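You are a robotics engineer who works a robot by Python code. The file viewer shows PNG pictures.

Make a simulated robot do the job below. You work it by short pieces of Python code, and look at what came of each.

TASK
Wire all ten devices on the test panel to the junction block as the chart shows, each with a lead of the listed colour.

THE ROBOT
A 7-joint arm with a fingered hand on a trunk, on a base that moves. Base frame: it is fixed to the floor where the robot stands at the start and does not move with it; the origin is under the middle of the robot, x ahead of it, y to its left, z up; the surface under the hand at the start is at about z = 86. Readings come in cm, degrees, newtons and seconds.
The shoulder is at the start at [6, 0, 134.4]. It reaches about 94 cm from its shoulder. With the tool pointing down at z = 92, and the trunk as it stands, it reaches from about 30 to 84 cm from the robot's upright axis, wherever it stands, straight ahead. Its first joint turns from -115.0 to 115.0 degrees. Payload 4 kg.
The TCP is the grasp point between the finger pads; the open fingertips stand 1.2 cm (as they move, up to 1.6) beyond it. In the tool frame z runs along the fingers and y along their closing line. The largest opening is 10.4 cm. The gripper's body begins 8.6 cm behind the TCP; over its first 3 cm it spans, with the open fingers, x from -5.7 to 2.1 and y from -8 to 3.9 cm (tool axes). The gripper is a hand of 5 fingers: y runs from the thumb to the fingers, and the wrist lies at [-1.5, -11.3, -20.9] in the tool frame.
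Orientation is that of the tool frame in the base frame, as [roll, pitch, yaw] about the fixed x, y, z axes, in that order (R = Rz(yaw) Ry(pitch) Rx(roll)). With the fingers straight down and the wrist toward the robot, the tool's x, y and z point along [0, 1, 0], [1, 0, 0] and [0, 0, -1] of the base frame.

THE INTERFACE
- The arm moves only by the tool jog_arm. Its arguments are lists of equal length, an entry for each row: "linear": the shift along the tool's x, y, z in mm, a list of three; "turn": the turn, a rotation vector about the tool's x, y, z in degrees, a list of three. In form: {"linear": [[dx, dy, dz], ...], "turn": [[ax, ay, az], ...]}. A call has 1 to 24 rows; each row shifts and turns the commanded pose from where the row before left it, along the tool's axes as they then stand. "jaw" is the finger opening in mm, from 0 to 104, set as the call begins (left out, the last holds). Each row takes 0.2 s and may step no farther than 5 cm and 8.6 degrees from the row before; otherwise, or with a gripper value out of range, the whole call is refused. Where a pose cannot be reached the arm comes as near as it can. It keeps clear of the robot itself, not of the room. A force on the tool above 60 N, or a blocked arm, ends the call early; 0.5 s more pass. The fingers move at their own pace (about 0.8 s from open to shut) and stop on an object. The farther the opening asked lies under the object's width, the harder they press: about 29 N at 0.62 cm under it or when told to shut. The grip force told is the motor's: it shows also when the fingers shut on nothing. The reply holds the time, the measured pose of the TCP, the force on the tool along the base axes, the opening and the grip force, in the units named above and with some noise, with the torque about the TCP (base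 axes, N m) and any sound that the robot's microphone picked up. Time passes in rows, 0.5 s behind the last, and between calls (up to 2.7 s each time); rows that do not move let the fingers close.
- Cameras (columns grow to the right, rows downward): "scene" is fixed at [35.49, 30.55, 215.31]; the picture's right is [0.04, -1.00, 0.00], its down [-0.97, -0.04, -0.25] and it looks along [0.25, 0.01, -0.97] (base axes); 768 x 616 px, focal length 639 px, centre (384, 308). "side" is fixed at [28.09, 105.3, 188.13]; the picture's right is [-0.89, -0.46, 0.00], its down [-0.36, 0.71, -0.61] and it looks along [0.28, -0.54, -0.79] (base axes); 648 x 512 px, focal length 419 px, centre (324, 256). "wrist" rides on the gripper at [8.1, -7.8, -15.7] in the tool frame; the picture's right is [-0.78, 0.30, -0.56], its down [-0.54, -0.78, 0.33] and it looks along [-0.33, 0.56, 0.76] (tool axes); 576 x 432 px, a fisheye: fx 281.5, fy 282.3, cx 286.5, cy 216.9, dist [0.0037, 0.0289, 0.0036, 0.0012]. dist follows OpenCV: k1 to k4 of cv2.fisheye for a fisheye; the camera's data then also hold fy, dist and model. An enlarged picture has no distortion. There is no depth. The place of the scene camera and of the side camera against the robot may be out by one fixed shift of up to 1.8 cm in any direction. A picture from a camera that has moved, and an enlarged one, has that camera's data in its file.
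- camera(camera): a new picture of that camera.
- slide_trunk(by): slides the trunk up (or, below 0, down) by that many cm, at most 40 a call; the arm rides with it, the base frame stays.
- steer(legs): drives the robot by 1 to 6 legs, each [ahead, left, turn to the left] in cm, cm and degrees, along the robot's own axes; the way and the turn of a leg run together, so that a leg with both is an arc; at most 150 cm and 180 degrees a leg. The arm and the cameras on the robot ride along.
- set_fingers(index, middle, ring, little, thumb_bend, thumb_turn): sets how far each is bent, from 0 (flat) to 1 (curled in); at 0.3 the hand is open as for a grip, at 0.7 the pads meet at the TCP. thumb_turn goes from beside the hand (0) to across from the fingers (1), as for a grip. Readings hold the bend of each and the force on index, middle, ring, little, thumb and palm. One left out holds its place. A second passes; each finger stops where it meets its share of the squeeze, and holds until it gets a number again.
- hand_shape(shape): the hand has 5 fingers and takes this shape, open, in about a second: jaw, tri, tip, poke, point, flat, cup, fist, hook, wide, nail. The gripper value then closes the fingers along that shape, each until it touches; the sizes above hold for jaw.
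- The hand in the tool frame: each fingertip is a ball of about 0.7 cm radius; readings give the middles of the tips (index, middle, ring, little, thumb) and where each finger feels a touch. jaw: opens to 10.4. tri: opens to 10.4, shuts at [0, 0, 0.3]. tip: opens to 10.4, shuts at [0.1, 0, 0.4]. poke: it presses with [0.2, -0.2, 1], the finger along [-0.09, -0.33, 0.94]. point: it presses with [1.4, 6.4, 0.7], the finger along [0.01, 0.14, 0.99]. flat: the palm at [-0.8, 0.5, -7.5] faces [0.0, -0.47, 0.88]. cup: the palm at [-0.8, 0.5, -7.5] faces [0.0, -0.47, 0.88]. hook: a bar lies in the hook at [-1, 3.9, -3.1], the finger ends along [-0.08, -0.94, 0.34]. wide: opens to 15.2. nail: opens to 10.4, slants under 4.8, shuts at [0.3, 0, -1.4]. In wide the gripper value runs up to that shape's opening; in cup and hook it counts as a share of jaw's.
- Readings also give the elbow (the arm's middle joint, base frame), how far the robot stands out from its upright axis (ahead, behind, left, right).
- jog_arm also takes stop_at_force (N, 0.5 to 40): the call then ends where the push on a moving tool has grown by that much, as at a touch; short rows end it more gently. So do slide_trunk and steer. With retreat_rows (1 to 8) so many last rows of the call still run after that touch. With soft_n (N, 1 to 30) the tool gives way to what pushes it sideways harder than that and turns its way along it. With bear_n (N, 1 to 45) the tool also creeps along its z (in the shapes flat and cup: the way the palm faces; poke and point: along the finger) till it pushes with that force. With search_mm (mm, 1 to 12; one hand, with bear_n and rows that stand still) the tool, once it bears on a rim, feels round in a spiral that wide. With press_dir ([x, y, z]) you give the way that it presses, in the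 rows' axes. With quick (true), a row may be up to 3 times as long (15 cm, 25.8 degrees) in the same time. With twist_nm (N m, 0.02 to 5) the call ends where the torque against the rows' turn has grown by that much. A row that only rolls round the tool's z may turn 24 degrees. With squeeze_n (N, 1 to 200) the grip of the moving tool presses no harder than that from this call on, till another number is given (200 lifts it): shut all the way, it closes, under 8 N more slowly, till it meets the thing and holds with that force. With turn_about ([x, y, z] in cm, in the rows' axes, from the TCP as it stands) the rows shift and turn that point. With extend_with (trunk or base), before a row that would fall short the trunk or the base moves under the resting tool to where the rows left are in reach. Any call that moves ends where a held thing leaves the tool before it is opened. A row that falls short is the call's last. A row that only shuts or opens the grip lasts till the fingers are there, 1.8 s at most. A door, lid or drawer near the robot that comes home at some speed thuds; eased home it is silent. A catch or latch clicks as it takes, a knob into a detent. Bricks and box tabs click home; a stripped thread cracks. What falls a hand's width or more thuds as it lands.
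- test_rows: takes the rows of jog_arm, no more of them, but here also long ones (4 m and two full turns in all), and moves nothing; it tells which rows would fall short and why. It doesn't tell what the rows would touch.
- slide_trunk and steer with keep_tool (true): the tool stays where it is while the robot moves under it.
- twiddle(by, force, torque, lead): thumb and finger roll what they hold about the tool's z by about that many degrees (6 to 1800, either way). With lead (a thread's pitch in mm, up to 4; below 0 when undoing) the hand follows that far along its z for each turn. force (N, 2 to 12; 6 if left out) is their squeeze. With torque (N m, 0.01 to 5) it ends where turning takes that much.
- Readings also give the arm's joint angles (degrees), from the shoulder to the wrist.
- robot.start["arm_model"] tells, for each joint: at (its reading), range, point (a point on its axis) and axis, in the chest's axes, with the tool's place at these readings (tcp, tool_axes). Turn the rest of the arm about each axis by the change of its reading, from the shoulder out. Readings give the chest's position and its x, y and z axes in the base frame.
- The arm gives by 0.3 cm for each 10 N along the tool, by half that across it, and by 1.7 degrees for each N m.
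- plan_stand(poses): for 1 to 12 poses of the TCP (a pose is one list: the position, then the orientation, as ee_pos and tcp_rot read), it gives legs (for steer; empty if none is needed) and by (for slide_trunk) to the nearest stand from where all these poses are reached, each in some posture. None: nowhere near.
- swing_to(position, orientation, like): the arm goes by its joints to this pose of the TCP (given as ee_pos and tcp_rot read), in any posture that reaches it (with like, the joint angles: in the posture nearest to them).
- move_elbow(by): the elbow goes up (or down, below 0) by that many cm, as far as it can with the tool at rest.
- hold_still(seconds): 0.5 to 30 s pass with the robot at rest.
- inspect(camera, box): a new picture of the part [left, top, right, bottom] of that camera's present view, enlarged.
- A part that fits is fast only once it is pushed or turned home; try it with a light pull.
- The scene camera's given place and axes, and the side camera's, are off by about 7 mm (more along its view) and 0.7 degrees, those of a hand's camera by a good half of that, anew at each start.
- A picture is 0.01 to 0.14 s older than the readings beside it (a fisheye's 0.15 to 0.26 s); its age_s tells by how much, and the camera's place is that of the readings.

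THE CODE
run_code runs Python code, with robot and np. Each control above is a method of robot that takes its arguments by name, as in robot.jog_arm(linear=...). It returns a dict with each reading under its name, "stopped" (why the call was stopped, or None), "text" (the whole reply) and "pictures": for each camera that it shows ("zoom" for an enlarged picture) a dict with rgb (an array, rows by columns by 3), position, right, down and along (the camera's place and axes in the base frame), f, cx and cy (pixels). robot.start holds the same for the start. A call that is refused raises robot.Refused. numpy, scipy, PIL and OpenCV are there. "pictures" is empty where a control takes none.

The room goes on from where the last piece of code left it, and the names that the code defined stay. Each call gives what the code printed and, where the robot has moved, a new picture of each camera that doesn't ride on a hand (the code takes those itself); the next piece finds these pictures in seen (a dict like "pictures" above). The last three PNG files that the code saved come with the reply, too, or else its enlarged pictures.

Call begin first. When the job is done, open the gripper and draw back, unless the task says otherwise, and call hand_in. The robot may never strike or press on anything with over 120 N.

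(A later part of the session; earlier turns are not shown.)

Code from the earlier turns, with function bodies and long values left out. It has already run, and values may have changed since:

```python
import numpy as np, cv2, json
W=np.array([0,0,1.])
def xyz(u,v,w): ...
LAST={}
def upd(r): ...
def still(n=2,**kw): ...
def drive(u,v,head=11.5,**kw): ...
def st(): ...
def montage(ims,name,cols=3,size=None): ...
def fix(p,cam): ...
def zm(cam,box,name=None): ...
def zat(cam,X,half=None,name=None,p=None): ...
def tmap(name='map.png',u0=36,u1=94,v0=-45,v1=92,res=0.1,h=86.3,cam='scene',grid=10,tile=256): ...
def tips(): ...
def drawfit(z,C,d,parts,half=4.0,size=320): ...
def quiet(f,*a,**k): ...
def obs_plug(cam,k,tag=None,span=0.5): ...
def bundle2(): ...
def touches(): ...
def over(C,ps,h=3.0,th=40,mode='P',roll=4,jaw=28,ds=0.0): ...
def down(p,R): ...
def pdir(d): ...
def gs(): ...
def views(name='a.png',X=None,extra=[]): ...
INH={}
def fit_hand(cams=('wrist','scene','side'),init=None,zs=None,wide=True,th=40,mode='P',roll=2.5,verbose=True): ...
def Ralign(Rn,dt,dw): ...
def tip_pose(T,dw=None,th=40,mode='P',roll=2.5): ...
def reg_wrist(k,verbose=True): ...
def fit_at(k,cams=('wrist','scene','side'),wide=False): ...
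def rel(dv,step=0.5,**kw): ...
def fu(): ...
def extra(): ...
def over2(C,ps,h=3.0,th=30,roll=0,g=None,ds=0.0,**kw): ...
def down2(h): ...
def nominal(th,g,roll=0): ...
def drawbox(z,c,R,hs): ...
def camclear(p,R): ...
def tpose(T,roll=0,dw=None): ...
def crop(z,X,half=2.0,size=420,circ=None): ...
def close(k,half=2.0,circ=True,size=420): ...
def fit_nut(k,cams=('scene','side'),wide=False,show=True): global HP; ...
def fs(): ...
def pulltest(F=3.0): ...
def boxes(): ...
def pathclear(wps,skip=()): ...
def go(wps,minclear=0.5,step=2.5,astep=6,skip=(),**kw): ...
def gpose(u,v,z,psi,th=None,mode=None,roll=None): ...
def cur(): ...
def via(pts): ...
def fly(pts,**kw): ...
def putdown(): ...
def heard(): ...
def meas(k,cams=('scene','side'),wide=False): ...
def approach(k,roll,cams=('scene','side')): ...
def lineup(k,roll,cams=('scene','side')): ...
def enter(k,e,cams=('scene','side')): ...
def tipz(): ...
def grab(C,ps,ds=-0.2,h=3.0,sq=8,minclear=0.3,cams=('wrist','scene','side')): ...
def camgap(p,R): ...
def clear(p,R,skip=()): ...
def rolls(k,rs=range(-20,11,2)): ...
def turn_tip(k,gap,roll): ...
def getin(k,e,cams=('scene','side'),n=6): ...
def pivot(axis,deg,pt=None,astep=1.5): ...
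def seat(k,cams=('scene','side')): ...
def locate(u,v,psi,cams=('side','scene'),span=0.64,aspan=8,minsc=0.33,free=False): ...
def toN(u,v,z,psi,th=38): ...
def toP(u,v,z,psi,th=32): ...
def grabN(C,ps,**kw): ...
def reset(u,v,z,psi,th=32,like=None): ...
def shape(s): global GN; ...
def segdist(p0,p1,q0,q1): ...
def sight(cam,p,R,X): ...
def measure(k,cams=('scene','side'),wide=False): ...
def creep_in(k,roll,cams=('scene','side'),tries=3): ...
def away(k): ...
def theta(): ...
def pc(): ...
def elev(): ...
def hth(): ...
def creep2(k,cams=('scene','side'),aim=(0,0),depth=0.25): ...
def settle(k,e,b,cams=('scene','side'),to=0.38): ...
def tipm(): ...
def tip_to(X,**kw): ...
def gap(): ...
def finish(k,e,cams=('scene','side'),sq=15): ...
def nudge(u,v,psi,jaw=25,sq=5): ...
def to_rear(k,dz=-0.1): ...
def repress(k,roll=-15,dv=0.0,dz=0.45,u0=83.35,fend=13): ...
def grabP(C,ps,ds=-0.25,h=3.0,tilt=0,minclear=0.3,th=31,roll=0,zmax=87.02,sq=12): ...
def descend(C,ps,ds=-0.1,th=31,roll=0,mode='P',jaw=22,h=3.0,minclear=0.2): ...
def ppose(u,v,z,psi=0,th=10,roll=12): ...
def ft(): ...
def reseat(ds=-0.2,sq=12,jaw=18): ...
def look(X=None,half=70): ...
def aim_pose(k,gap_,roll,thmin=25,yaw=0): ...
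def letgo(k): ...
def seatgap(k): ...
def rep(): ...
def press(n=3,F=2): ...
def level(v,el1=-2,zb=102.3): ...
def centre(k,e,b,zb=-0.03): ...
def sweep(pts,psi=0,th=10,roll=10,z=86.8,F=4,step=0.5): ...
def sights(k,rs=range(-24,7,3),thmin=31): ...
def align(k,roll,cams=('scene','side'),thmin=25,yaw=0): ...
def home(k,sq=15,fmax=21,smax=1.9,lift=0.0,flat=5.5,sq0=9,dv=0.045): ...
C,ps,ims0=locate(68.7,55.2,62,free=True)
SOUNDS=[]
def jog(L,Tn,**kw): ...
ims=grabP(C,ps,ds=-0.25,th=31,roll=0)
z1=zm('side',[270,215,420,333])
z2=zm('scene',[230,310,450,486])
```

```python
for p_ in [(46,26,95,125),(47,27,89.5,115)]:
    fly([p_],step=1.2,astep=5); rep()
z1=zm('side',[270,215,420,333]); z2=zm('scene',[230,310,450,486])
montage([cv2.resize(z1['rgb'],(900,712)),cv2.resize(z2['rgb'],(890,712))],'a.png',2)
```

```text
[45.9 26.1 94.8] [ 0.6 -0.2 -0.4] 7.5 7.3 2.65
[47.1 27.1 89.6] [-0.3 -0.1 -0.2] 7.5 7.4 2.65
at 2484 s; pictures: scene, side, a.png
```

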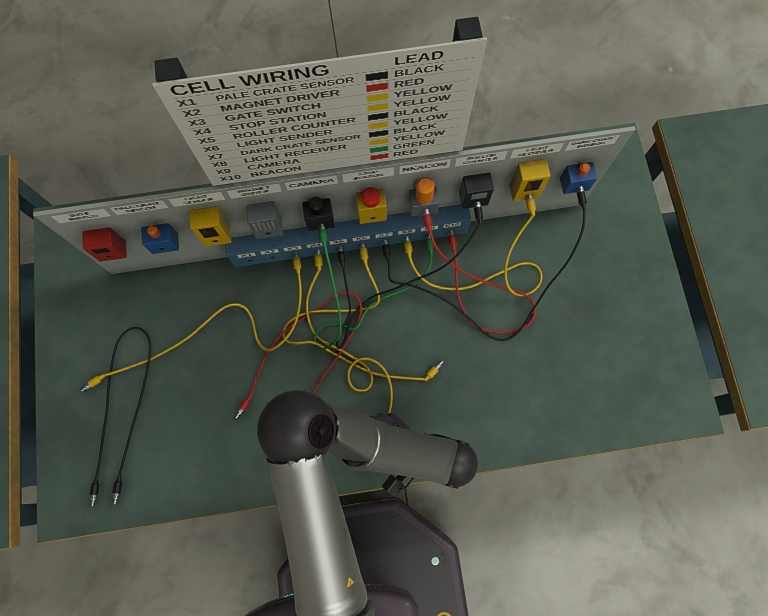

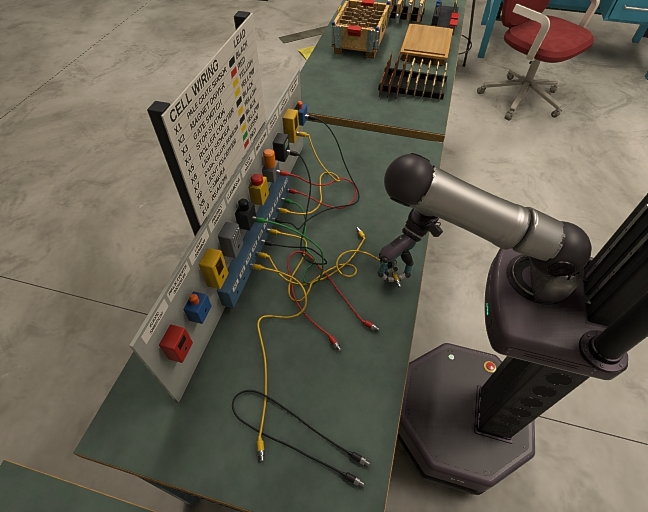

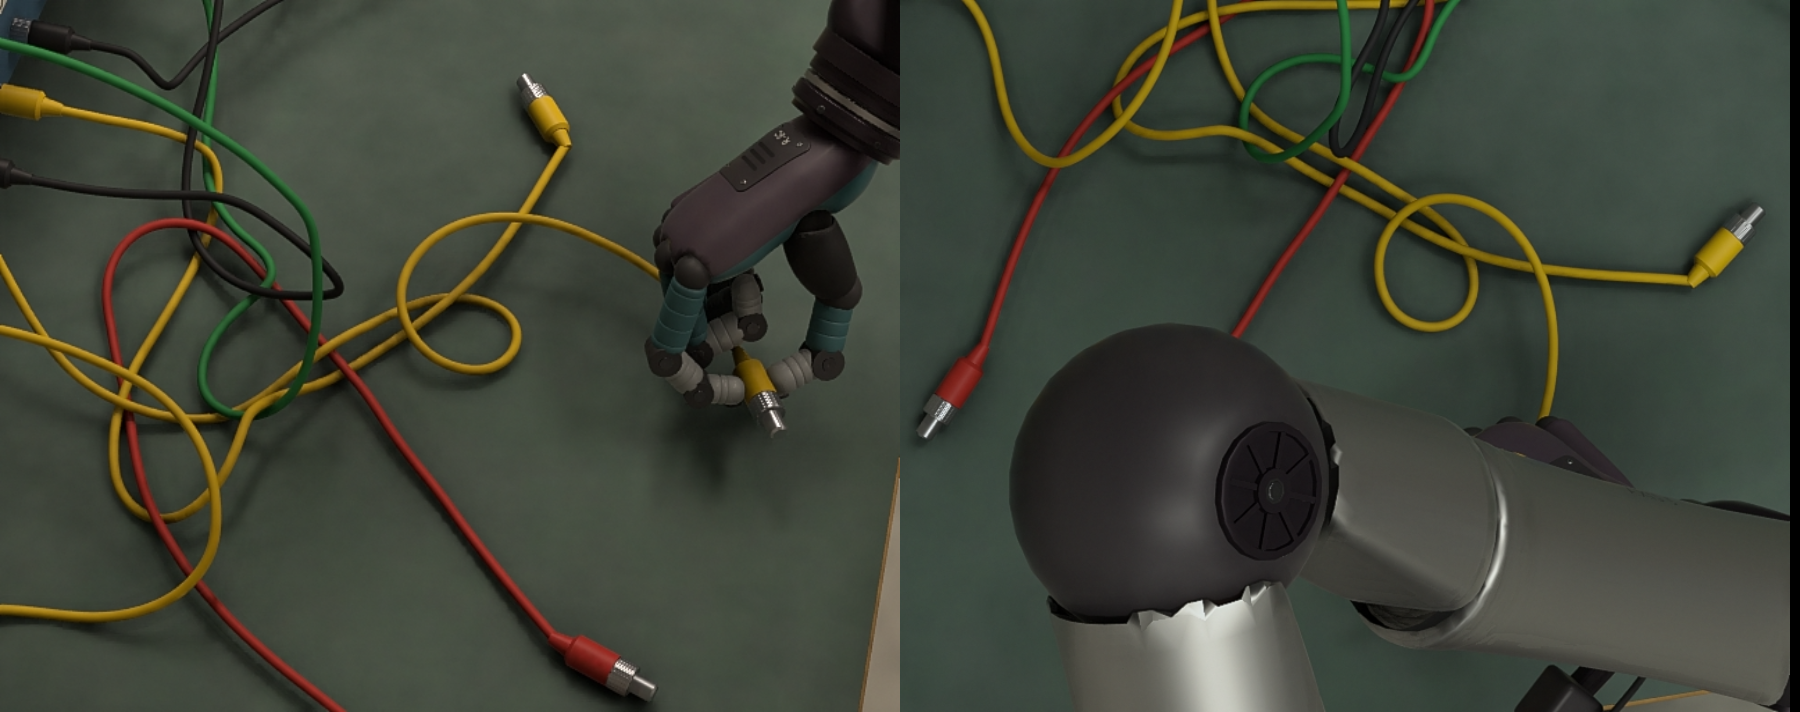

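```python
for p_ in [(45,31,89.5,110),(44.5,35.5,89,105)]:
    fly([p_],step=1.0,astep=5); rep()
z1=zm('side',[270,215,420,333]); z2=zm('scene',[230,310,450,486])
montage([cv2.resize(z1['rgb'],(900,712)),cv2.resize(z2['rgb'],(890,712))],'a.png',2)
```

```text
[45.1 30.8 89.5] [ 0.4 -0.3 -0.6] 7.5 7.3 2.65
[44.6 35.7 88.9] [0.9 0.1 0.2] 7.5 7.3 2.65
at 2487 s; pictures: scene, side, a.png
```

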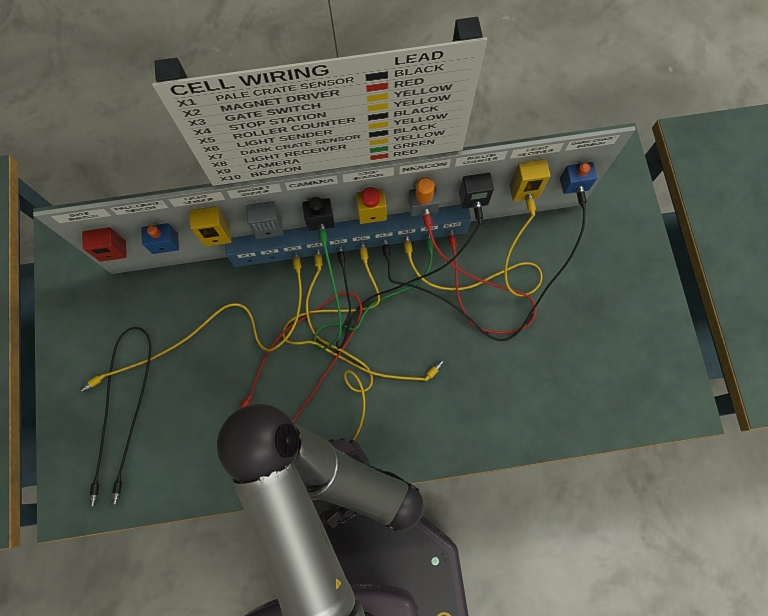

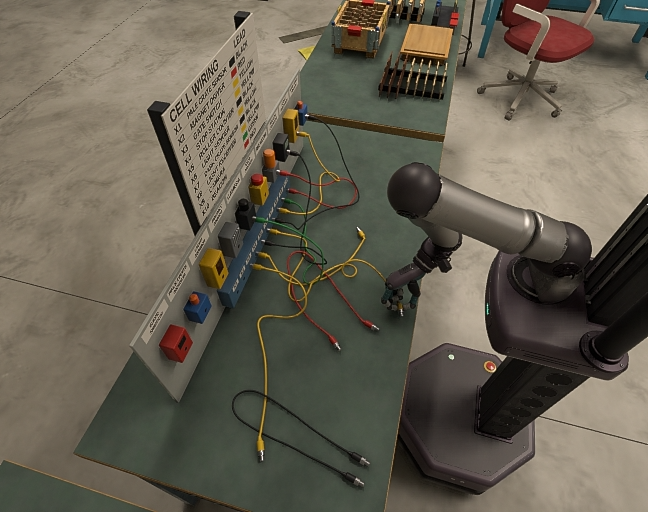

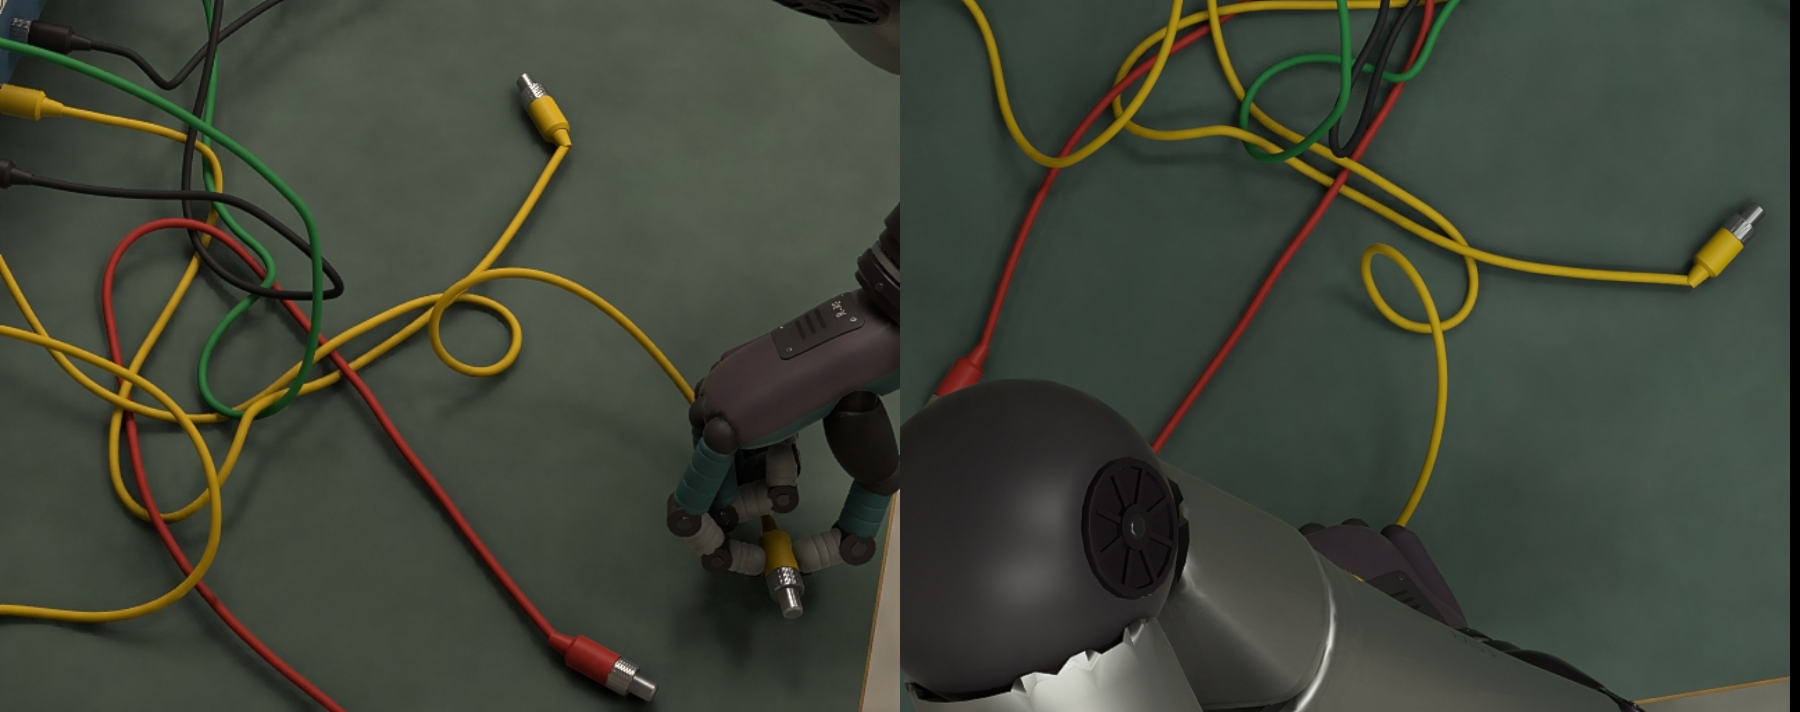

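```python
fly([(48,33,88.6,122)],step=0.8,astep=4); rep()
g,ps_=cur(); r=rel(-W*(g[2]-87.5),step=0.5,stop_at_force=4)
if not r['stopped']: rel(-W*0.8,step=0.15,stop_at_force=1.5)
print(cur()); still(4,jaw=0,squeeze_n=2); still(5,jaw=19); still(5,jaw=27); still(5)
ims=[cv2.resize(zat('wrist',xyz(*cur()[0]),half=80)['rgb'],(600,450)),cv2.resize(zm('side',[300,230,440,335])['rgb'],(600,450))]
montage(ims,'a.png',2)
```

```text
[47.9 33.  88.5] [ 0.9 -0.8 -0.2] 7.4 7.4 2.49
STOPPED: stopped in row 6: the force on the tool changed by as much as was aske
(array([47.835, 33.001, 86.897]), np.float64(121.89376717892888))
at 2501 s; pictures: scene, side, a.png
```

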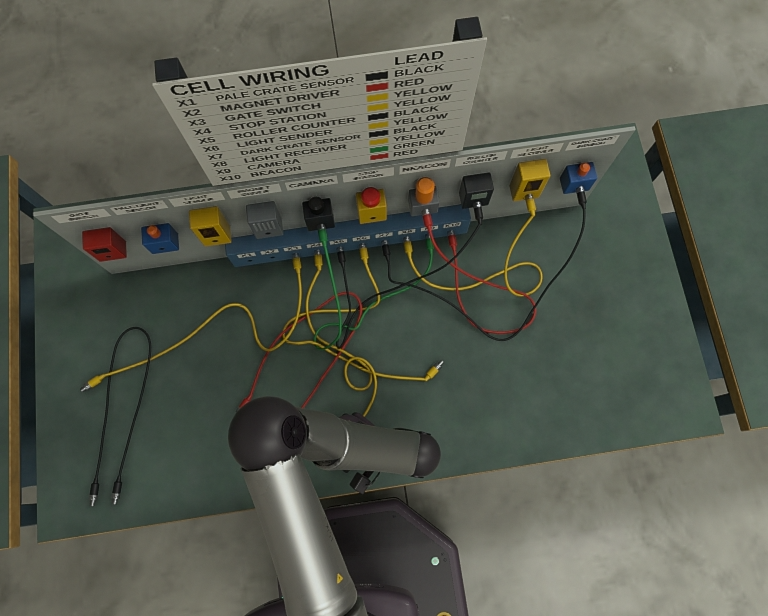

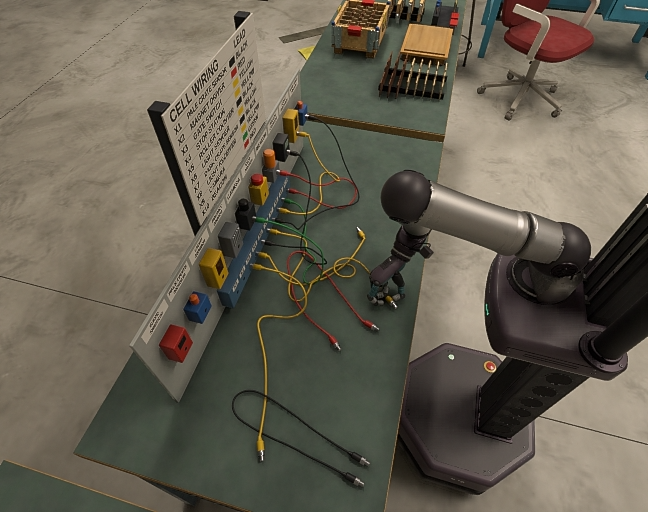

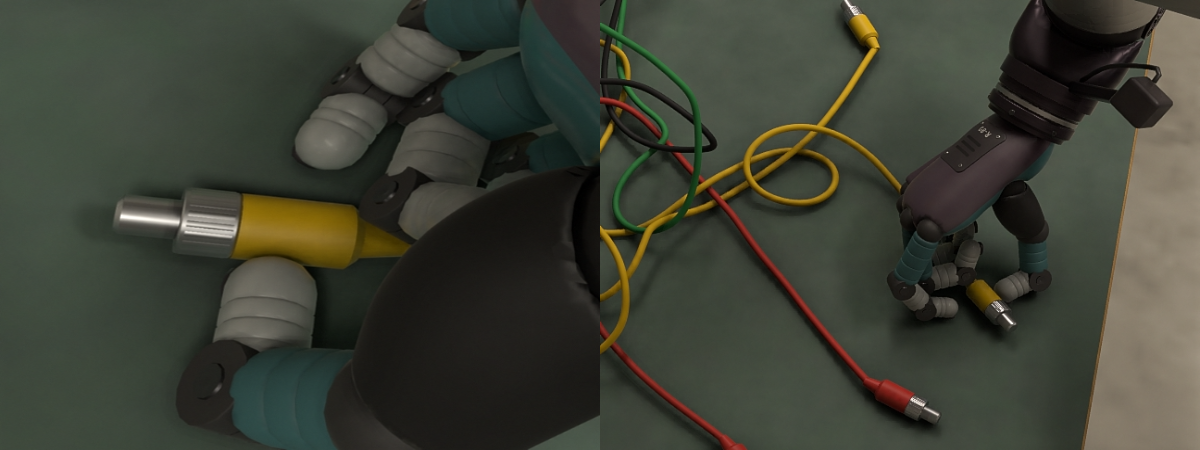

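```python
rel(W*0.15,step=0.1); ims=[]
for j in (38,50,64):
    still(6,jaw=j); print(j,LAST['finger forces'],tips()[[0,4]].round(1))
    ims.append(cv2.resize(zm('side',[320,235,440,325])['rgb'],(600,450)))
montage(ims,'a.png',3)
```

```text
38 [0.0, 0.0, 0.0, 0.0, 0.1, 0.0] [[50.2 34.3 86.9]
 [45.6 31.5 87. ]]
50 [1.9, 0.1, 0.1, 0.1, 3.1, 0.1] [[50.9 34.7 86.8]
 [45.3 31.3 86.9]]
64 [16.4, 0.0, 0.1, 0.0, 6.2, 0.0] [[51.5 35.6 86.8]
 [44.4 30.7 87. ]]
at 2508 s; pictures: scene, side, a.png
```

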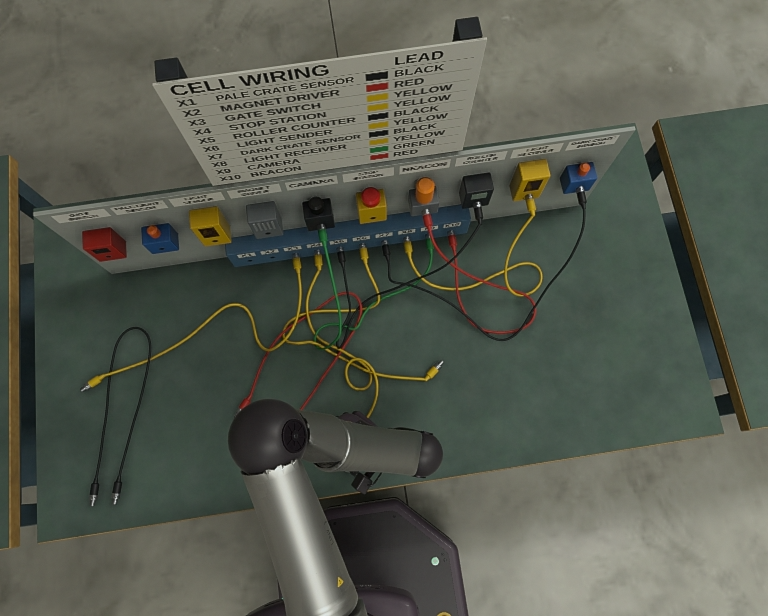

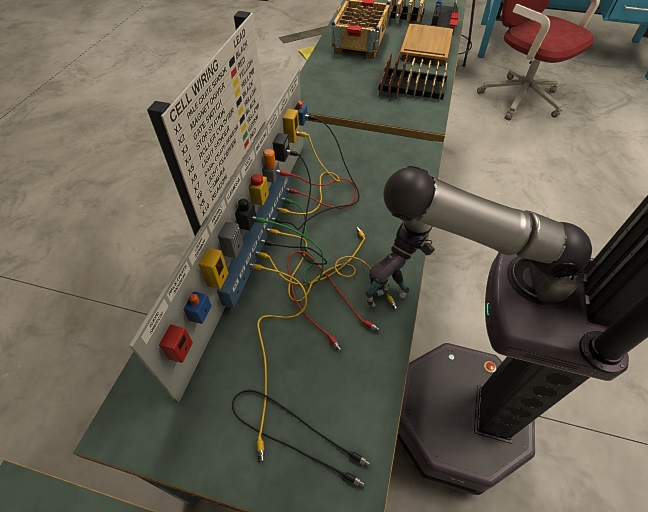

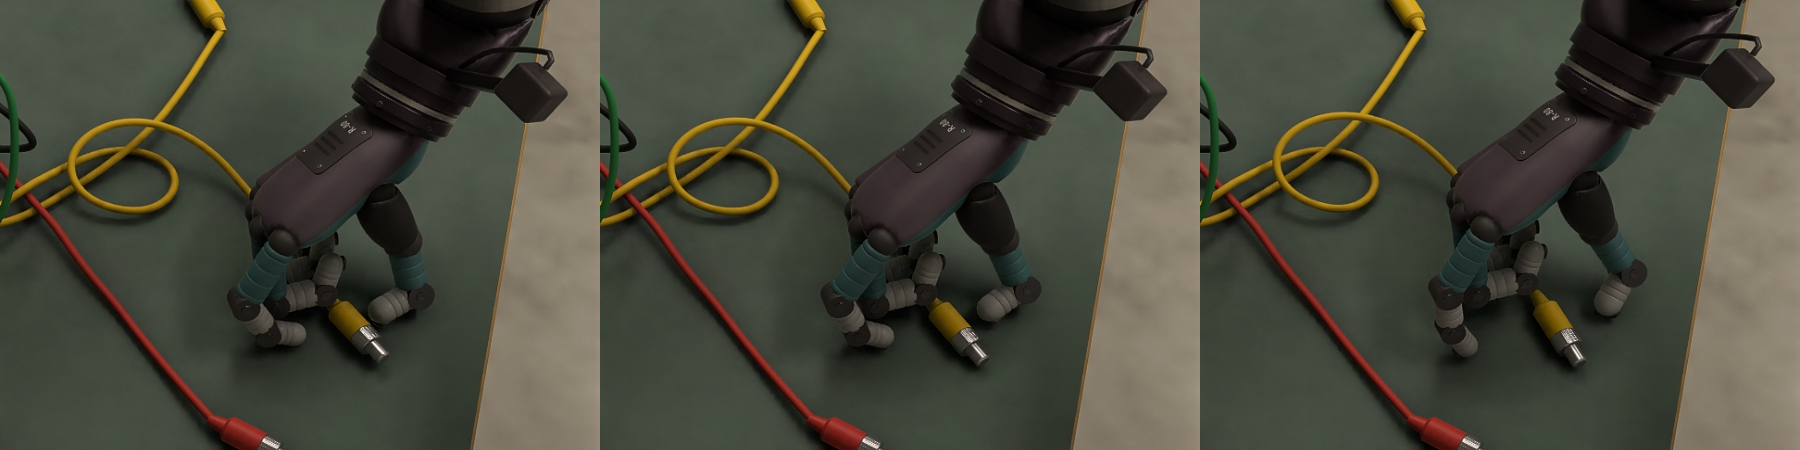

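```python
rel(W*1.0,step=0.3); still(2); rel(W*6,step=1.0); still(4,jaw=23,squeeze_n=8)
fly([(50,45,102,125),(56,68,106,110)],step=2.5)
m=tmap('a.png',40,92,0,70,0.045)
C,ps,ims0=locate(59.3,49.3,143,cams=('scene',))
```

```text
plug [59.645 48.989 86.65 ] psi 139.3 el 0.0 score 0.58
at 2519 s; pictures: scene, side, a.png
```

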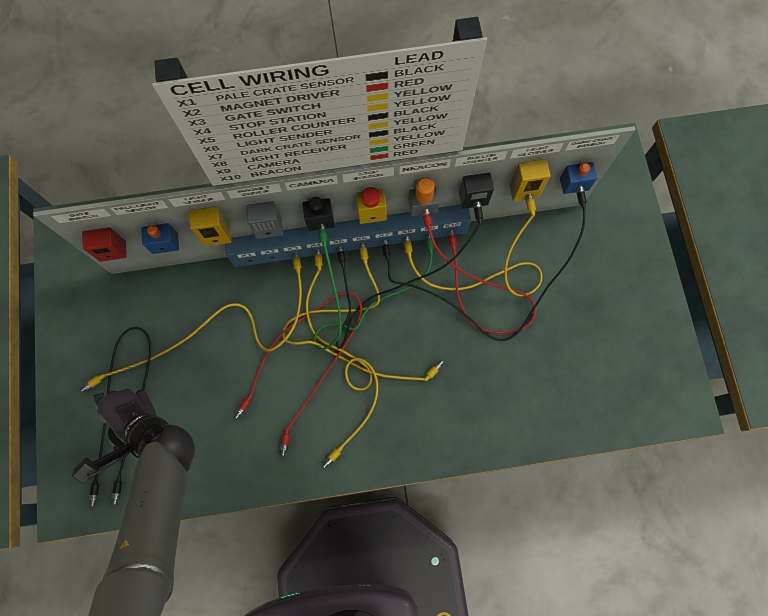

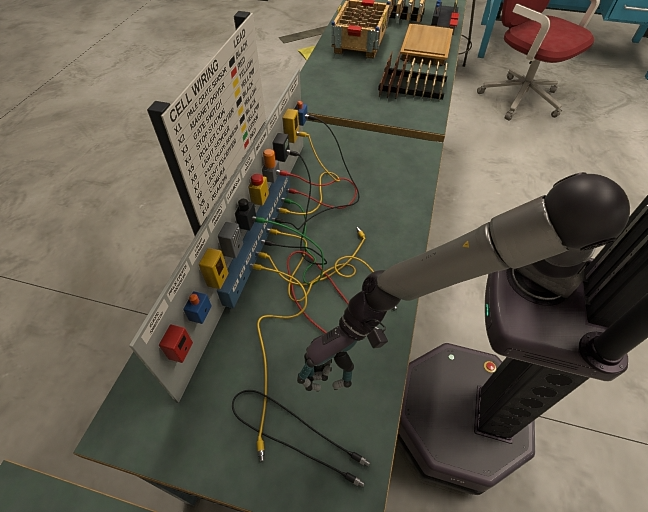

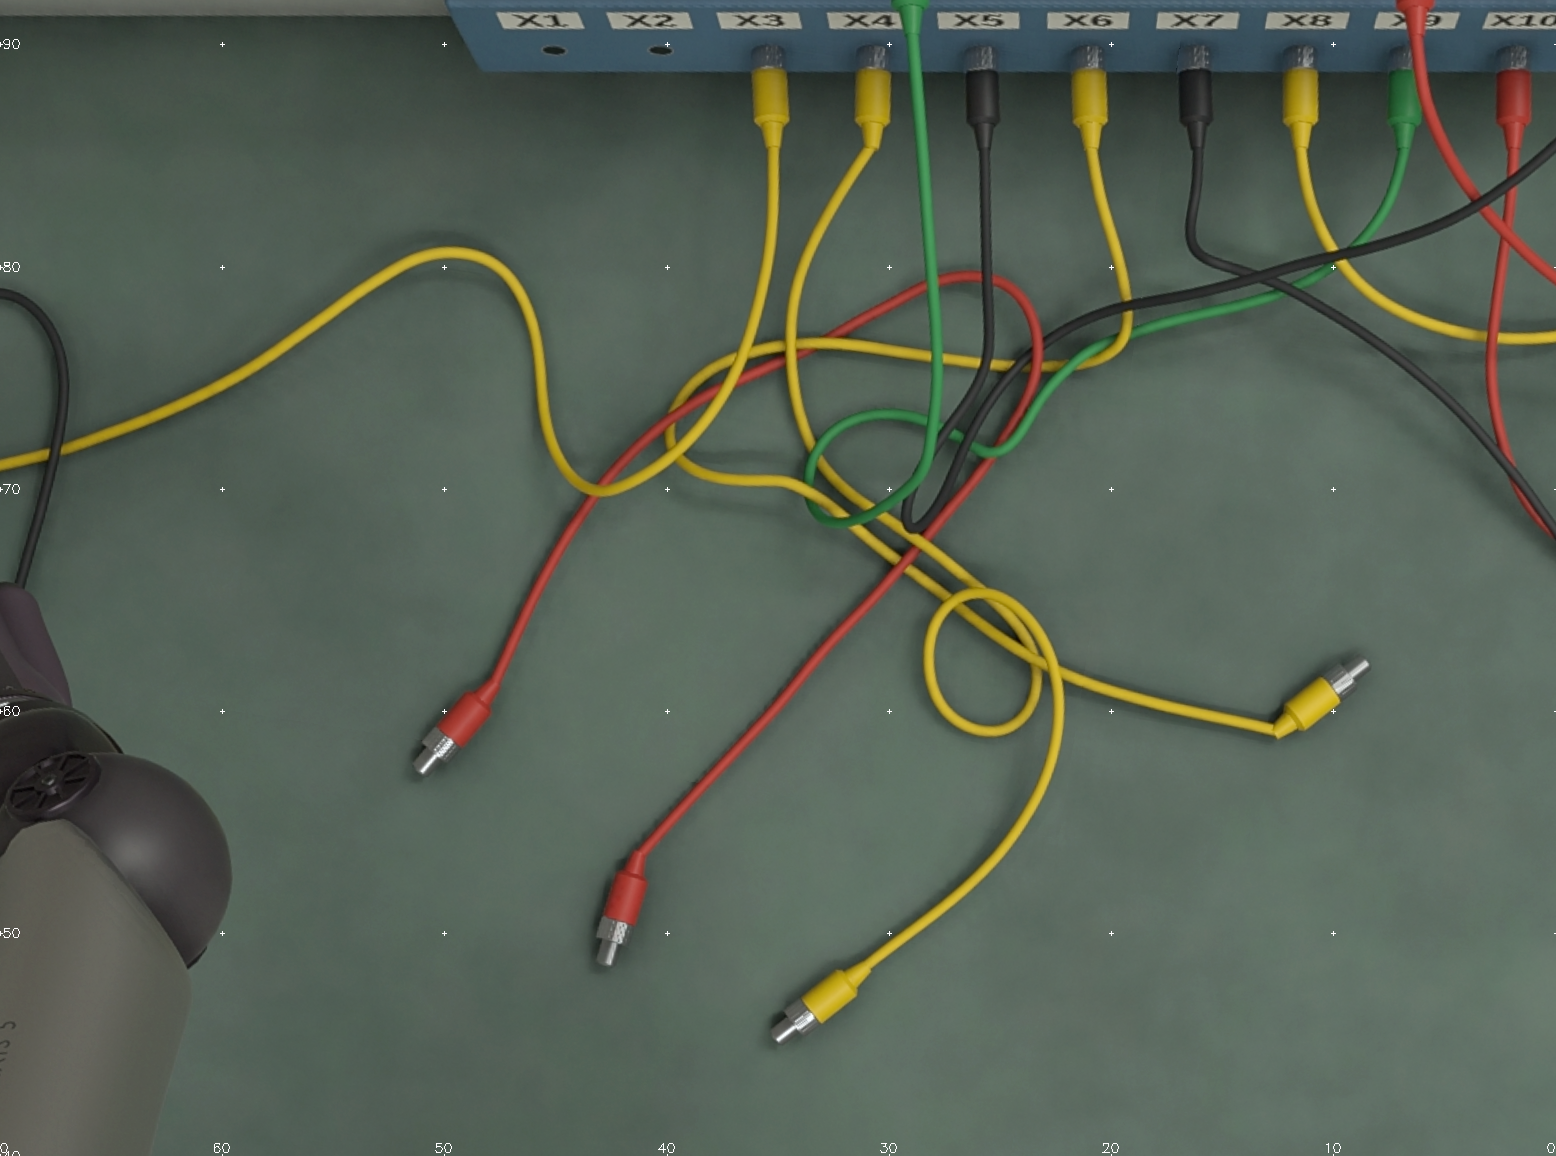

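```python
drive(10,42); st()
fly([(59.6,49,96,ps)],step=2.5)
ims=grabP(C,ps,ds=-0.25,th=31,roll=0); montage(ims,'a.png',3); st()
```

```text
tcp [ 56.056  78.076 104.37 ] rot [-179.9, -30.9, 121.7] q [-63.5, 37.2, -38.2, 111.2, -69.2, -34.4, 111.2] F [-0.2, -0.8, -1.0] w 2.34 base (array([ 9.836, 41.956]), 10.9) elb [ 25.372  60.458 147.21 ]
pressed z 86.8 86.96 [0.7, 0.0, 0.0, 0.0, 1.4, 0.0] 1 off [0.01 0.21]
closed z 86.74 86.89 gap 2.45 [6.5, 0.0, 0.1, 0.0, 6.7, 0.0]
lifted gap 2.53 [8.0, 0.1, 0.0, 0.0, 7.8, 0.0] [ 0.2  0.  -0.3]
plug axis above tips -0.05 psi 138.8 el -4.5 [0.57, 0.07, 0.34] theta 35.7
tcp [59.529 49.417 87.13 ] rot [179.6, -31.2, 151.4] q [-16.8, 70.7, -37.2, 92.3, -87.4, -80.1, 71.2] F [-0.2, 0.3, -0.3] w 0.8 base (array([ 9.832, 41.987]), 10.9) elb [ 47.717  50.721 131.14 ]
at 2533 s; pictures: scene, side, a.png
```

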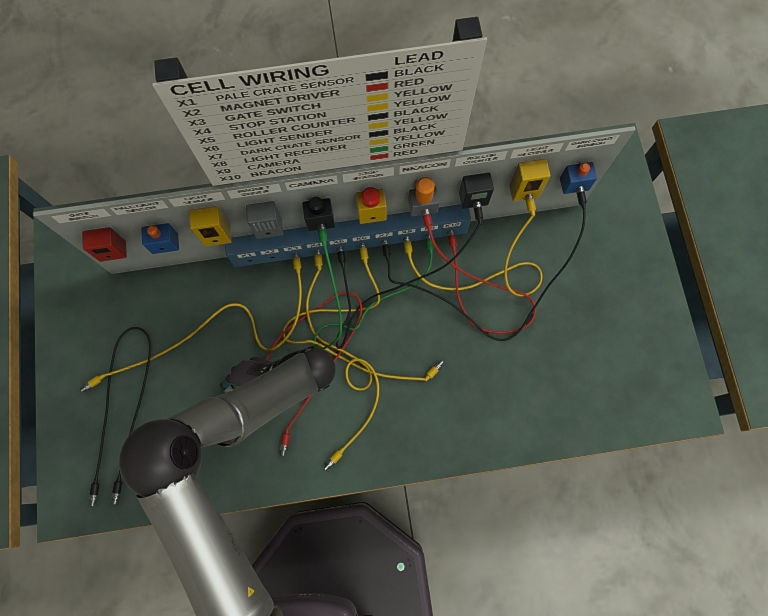

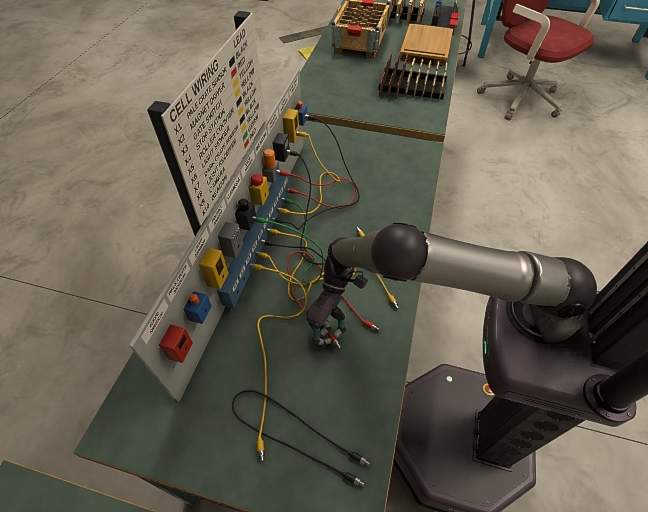

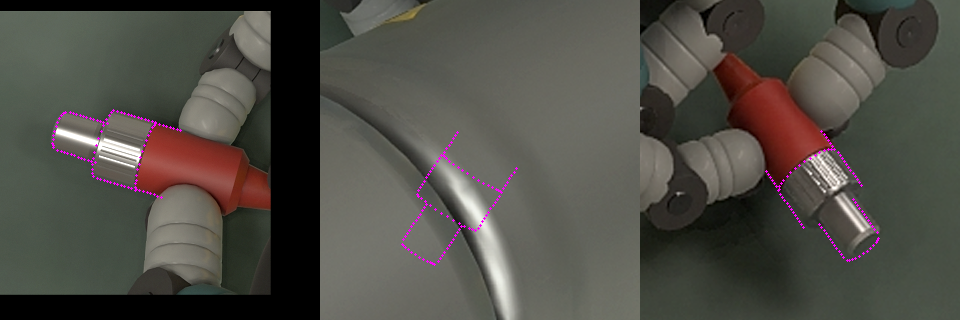

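```python
still(3,jaw=0,squeeze_n=15); rep()
for p_ in [(56,52,89.5,139),(53,55.5,90,135),(57,59,93,100),(64,57,95,60)]:
    fly([p_],step=1.0,astep=5); rep()
    if gap()<2.2 or np.linalg.norm(fu())>3: break
z1=zm('side',[240,215,390,333]); z2=zm('scene',[190,250,430,442])
montage([cv2.resize(z1['rgb'],(900,712)),cv2.resize(z2['rgb'],(890,712))],'a.png',2)
```

```text
[59.9 49.  88.5] [-0.1  0.3 -0.3] 7.5 7.5 2.53
[56.1 52.1 89.5] [-0.9  0.3 -0.5] 7.8 7.7 2.53
[52.9 55.3 90. ] [ 0.3 -0.3 -0.1] 7.8 7.6 2.53
[57.  59.1 92.8] [ 0.6 -0.2  0.3] 7.7 7.7 2.63
[64.  57.1 95.2] [ 0.5  0.2 -0.8] 7.6 7.6 2.63
at 2541 s; pictures: scene, side, a.png
```

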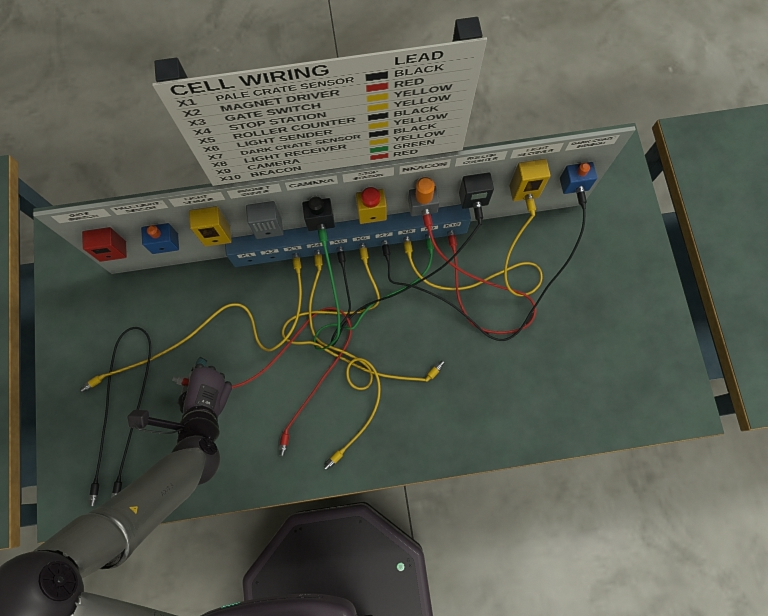

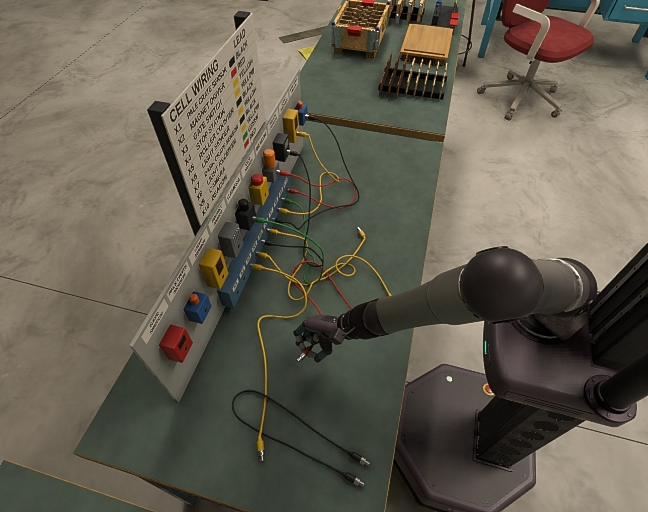

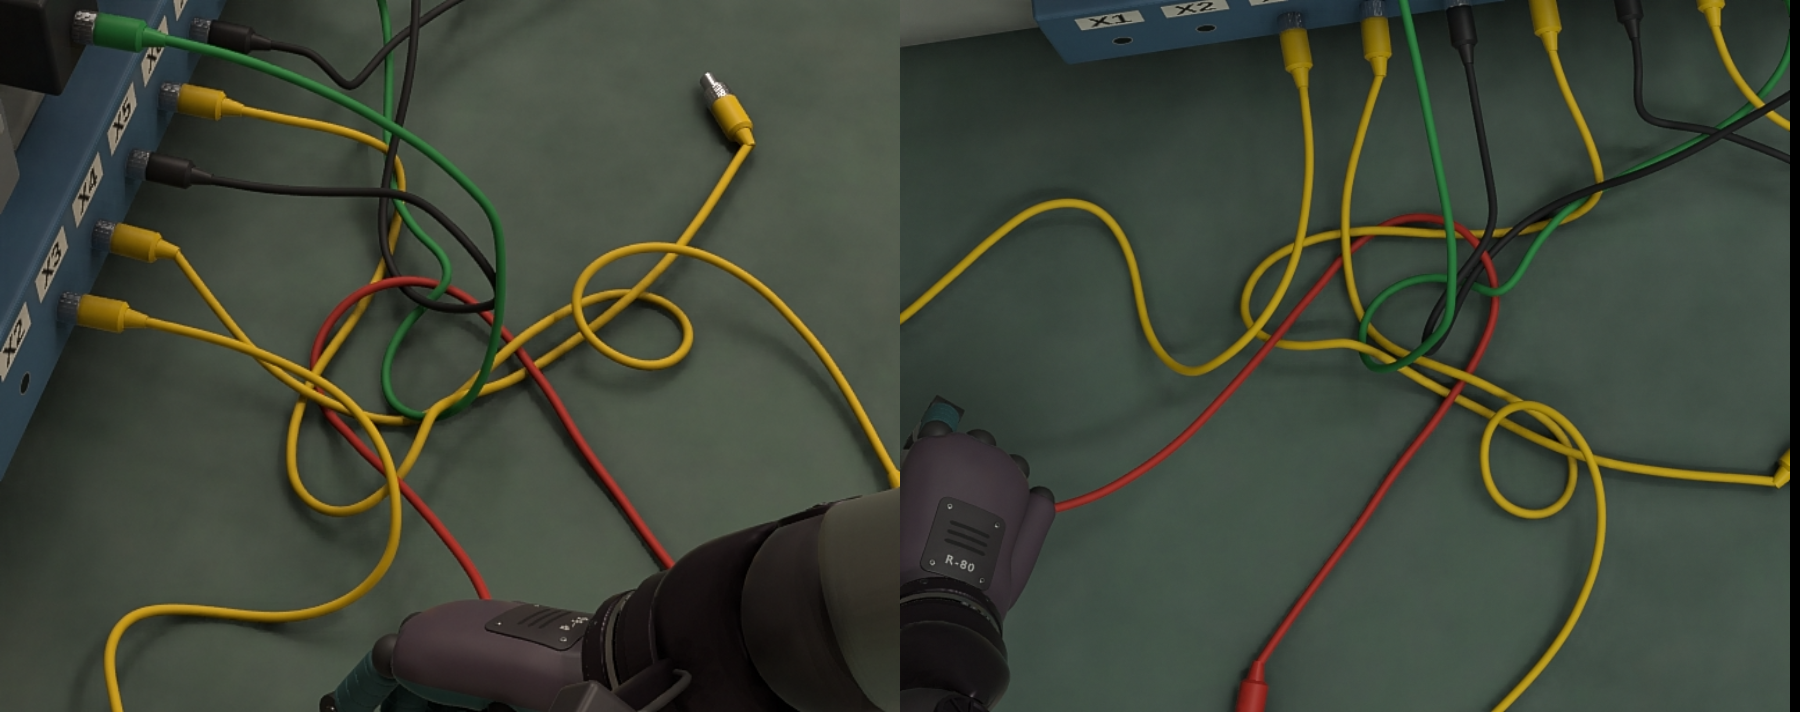

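```python
k='X2'
for p_ in [(70,50,97,25),(76,42,96,5),(79,39.8,94.5,0)]:
    fly([p_],step=1.0,astep=5); rep()
st()
ims=fit_hand(('wrist','scene','side'),init=(INH['c'],INH['d']),wide=True); print(theta(),pc(),tipm()); print(rolls(k,range(-24,11,3))); sights(k,thmin=31)
montage(ims,'a.png',3)
```

```text
[69.8 50.1 96.9] [-0.1  0.1  0.1] 8.1 8.2 2.4
[76.1 42.  96.1] [0.2 0.2 0.8] 8.2 8.0 2.4
[78.9 39.8 94.4] [-0.2 -0.7 -0.6] 8.1 8.2 2.4
tcp [79.44  39.716 93.07 ] rot [179.7, -31.0, 12.0] q [-45.8, 78.4, -59.6, 81.9, 25.1, 26.2, 107.6] F [-0.1, -0.7, -0.6] w 0.72 base (array([ 9.832, 41.987]), 10.9) elb [ 40.177  66.171 126.42 ]
in hand c [ 0.416 -0.2   -1.279] d [ 0.83  -0.071  0.554] tip [82.305 40.152 94.229] psi 4.2 el -2.7 [0.53, 0.58, 0.49]
33.70928019345316 [79.137 39.921 94.38 ] [78.968 39.976 94.436]
[(-24, 1.23, 0.6), (-21, 1.49, 0.6), (-18, 1.12, 0.6), (-15, 0.77, 0.6), (-12, 0.77, 0.6), (-9, 0.77, 0.6), (-6, 0.77, 0.6), (-3, 0.77, 0.4), (0, 0.77, 0.3), (3, 0.77, 0.2), (6, 0.91, 0.0), (9, 1.14, -0.1)]
-24 3.3 3.9 | -21 3.3 3.7 | -18 3.1 3.5 | -15 2.5 3.4 | -12 1.9 3.2 | -9 1.1 3.1 | -6 0.2 3.0 | -3 -0.5 2.9 | 0 -0.3 2.9 | 3 0.6 2.9 | 6 1.4 2.9 |
at 2548 s; pictures: scene, side, a.png
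```

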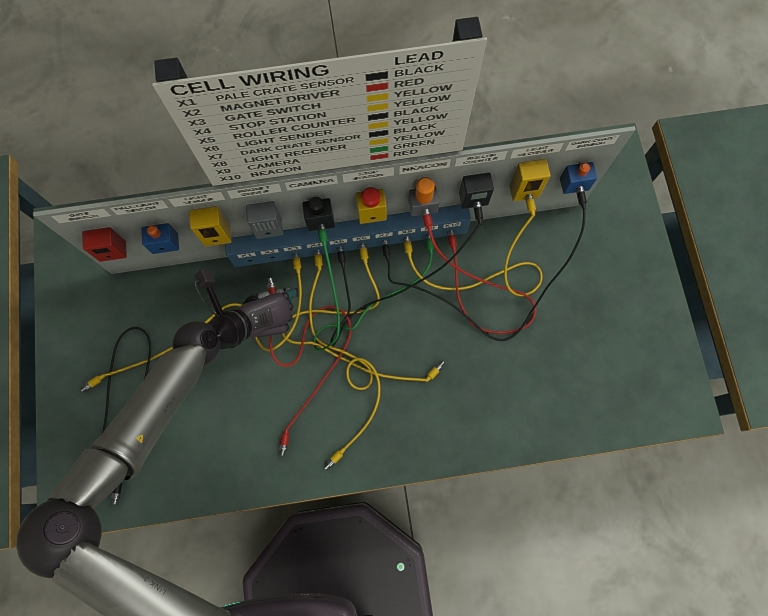

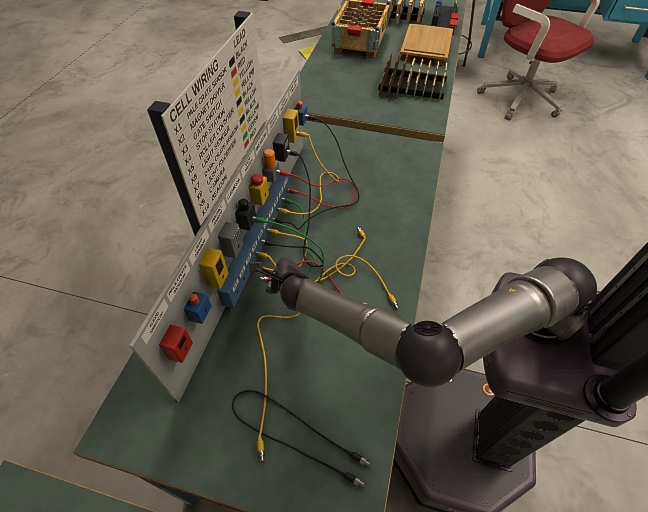

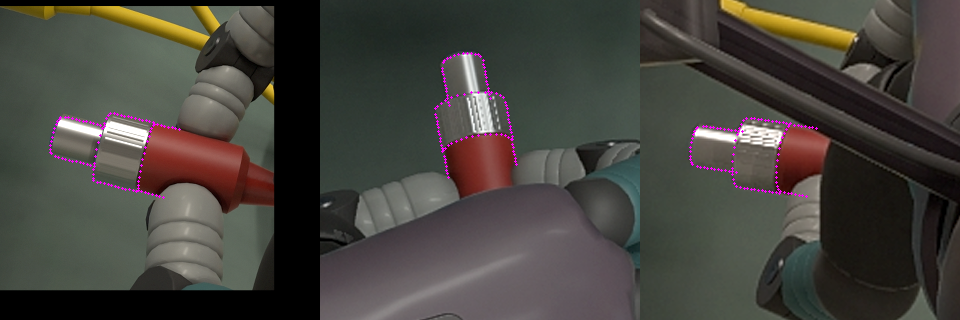

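```python
ims=align(k,-15,thmin=32,yaw=0); rep(); st()
e,b,f,ims=creep2(k,aim=(0,-0.08)); rep(); montage(ims+close(k,size=320),'a.png',3)
```

```text
final (0.9, 'thD', 'block')
  tip-hole [-2.4  -0.09  0.19] dir -3.0 2.1 [0.67, 0.52]
  theta 32.8 gap 2.46 [-0.1 -0.  -0.1]
  tip-hole [-1.44 -0.01  0.01] dir -0.2 0.7 [0.71, 0.59]
  theta 32.0 hand 33.5
[82.9 39.4 91.7] [-0.  -0.3  0. ] 7.8 7.8 2.46
tcp [83.451 39.065 90.4  ] rot [162.7, -31.6, 20.2] q [-46.1, 96.0, -70.7, 66.9, 21.5, 36.1, 120.7] F [-1.0, -0.3, 0.0] w 0.67 base (array([ 9.832, 41.987]), 10.9) elb [ 40.42   66.458 115.73 ]
  tip-hole [-1.44 -0.01 -0.  ] dir -0.3 0.6 [0.7, 0.59]
  tip-hole [-1.   -0.   -0.18] dir 0.0 -2.2 [0.69, 0.57]
  tip-hole [-0.49 -0.07 -0.16] dir -0.0 -2.2 [0.66, 0.5]
  tip-hole [-0.31  0.03 -0.03] dir 0.2 -2.2 [0.63, 0.52]
  tip-hole [-0.2  -0.01 -0.18] dir 1.9 -3.0 [0.6, 0.49]
  tip-hole [-0.14  0.03 -0.1 ] dir 2.3 -2.7 [0.61, 0.5]
 F [-1.7  0.1 -0.2] tip-hole [ 0.143 -0.024 -0.104] body [-0.092  0.036] dir 1.2 -2.5 -2.5 [0.65, 0.54]
[84.6 39.4 91.8] [-1.7  0.1 -0.2] 8.1 7.9 2.59
at 2562 s; pictures: scene, side, a.png
```

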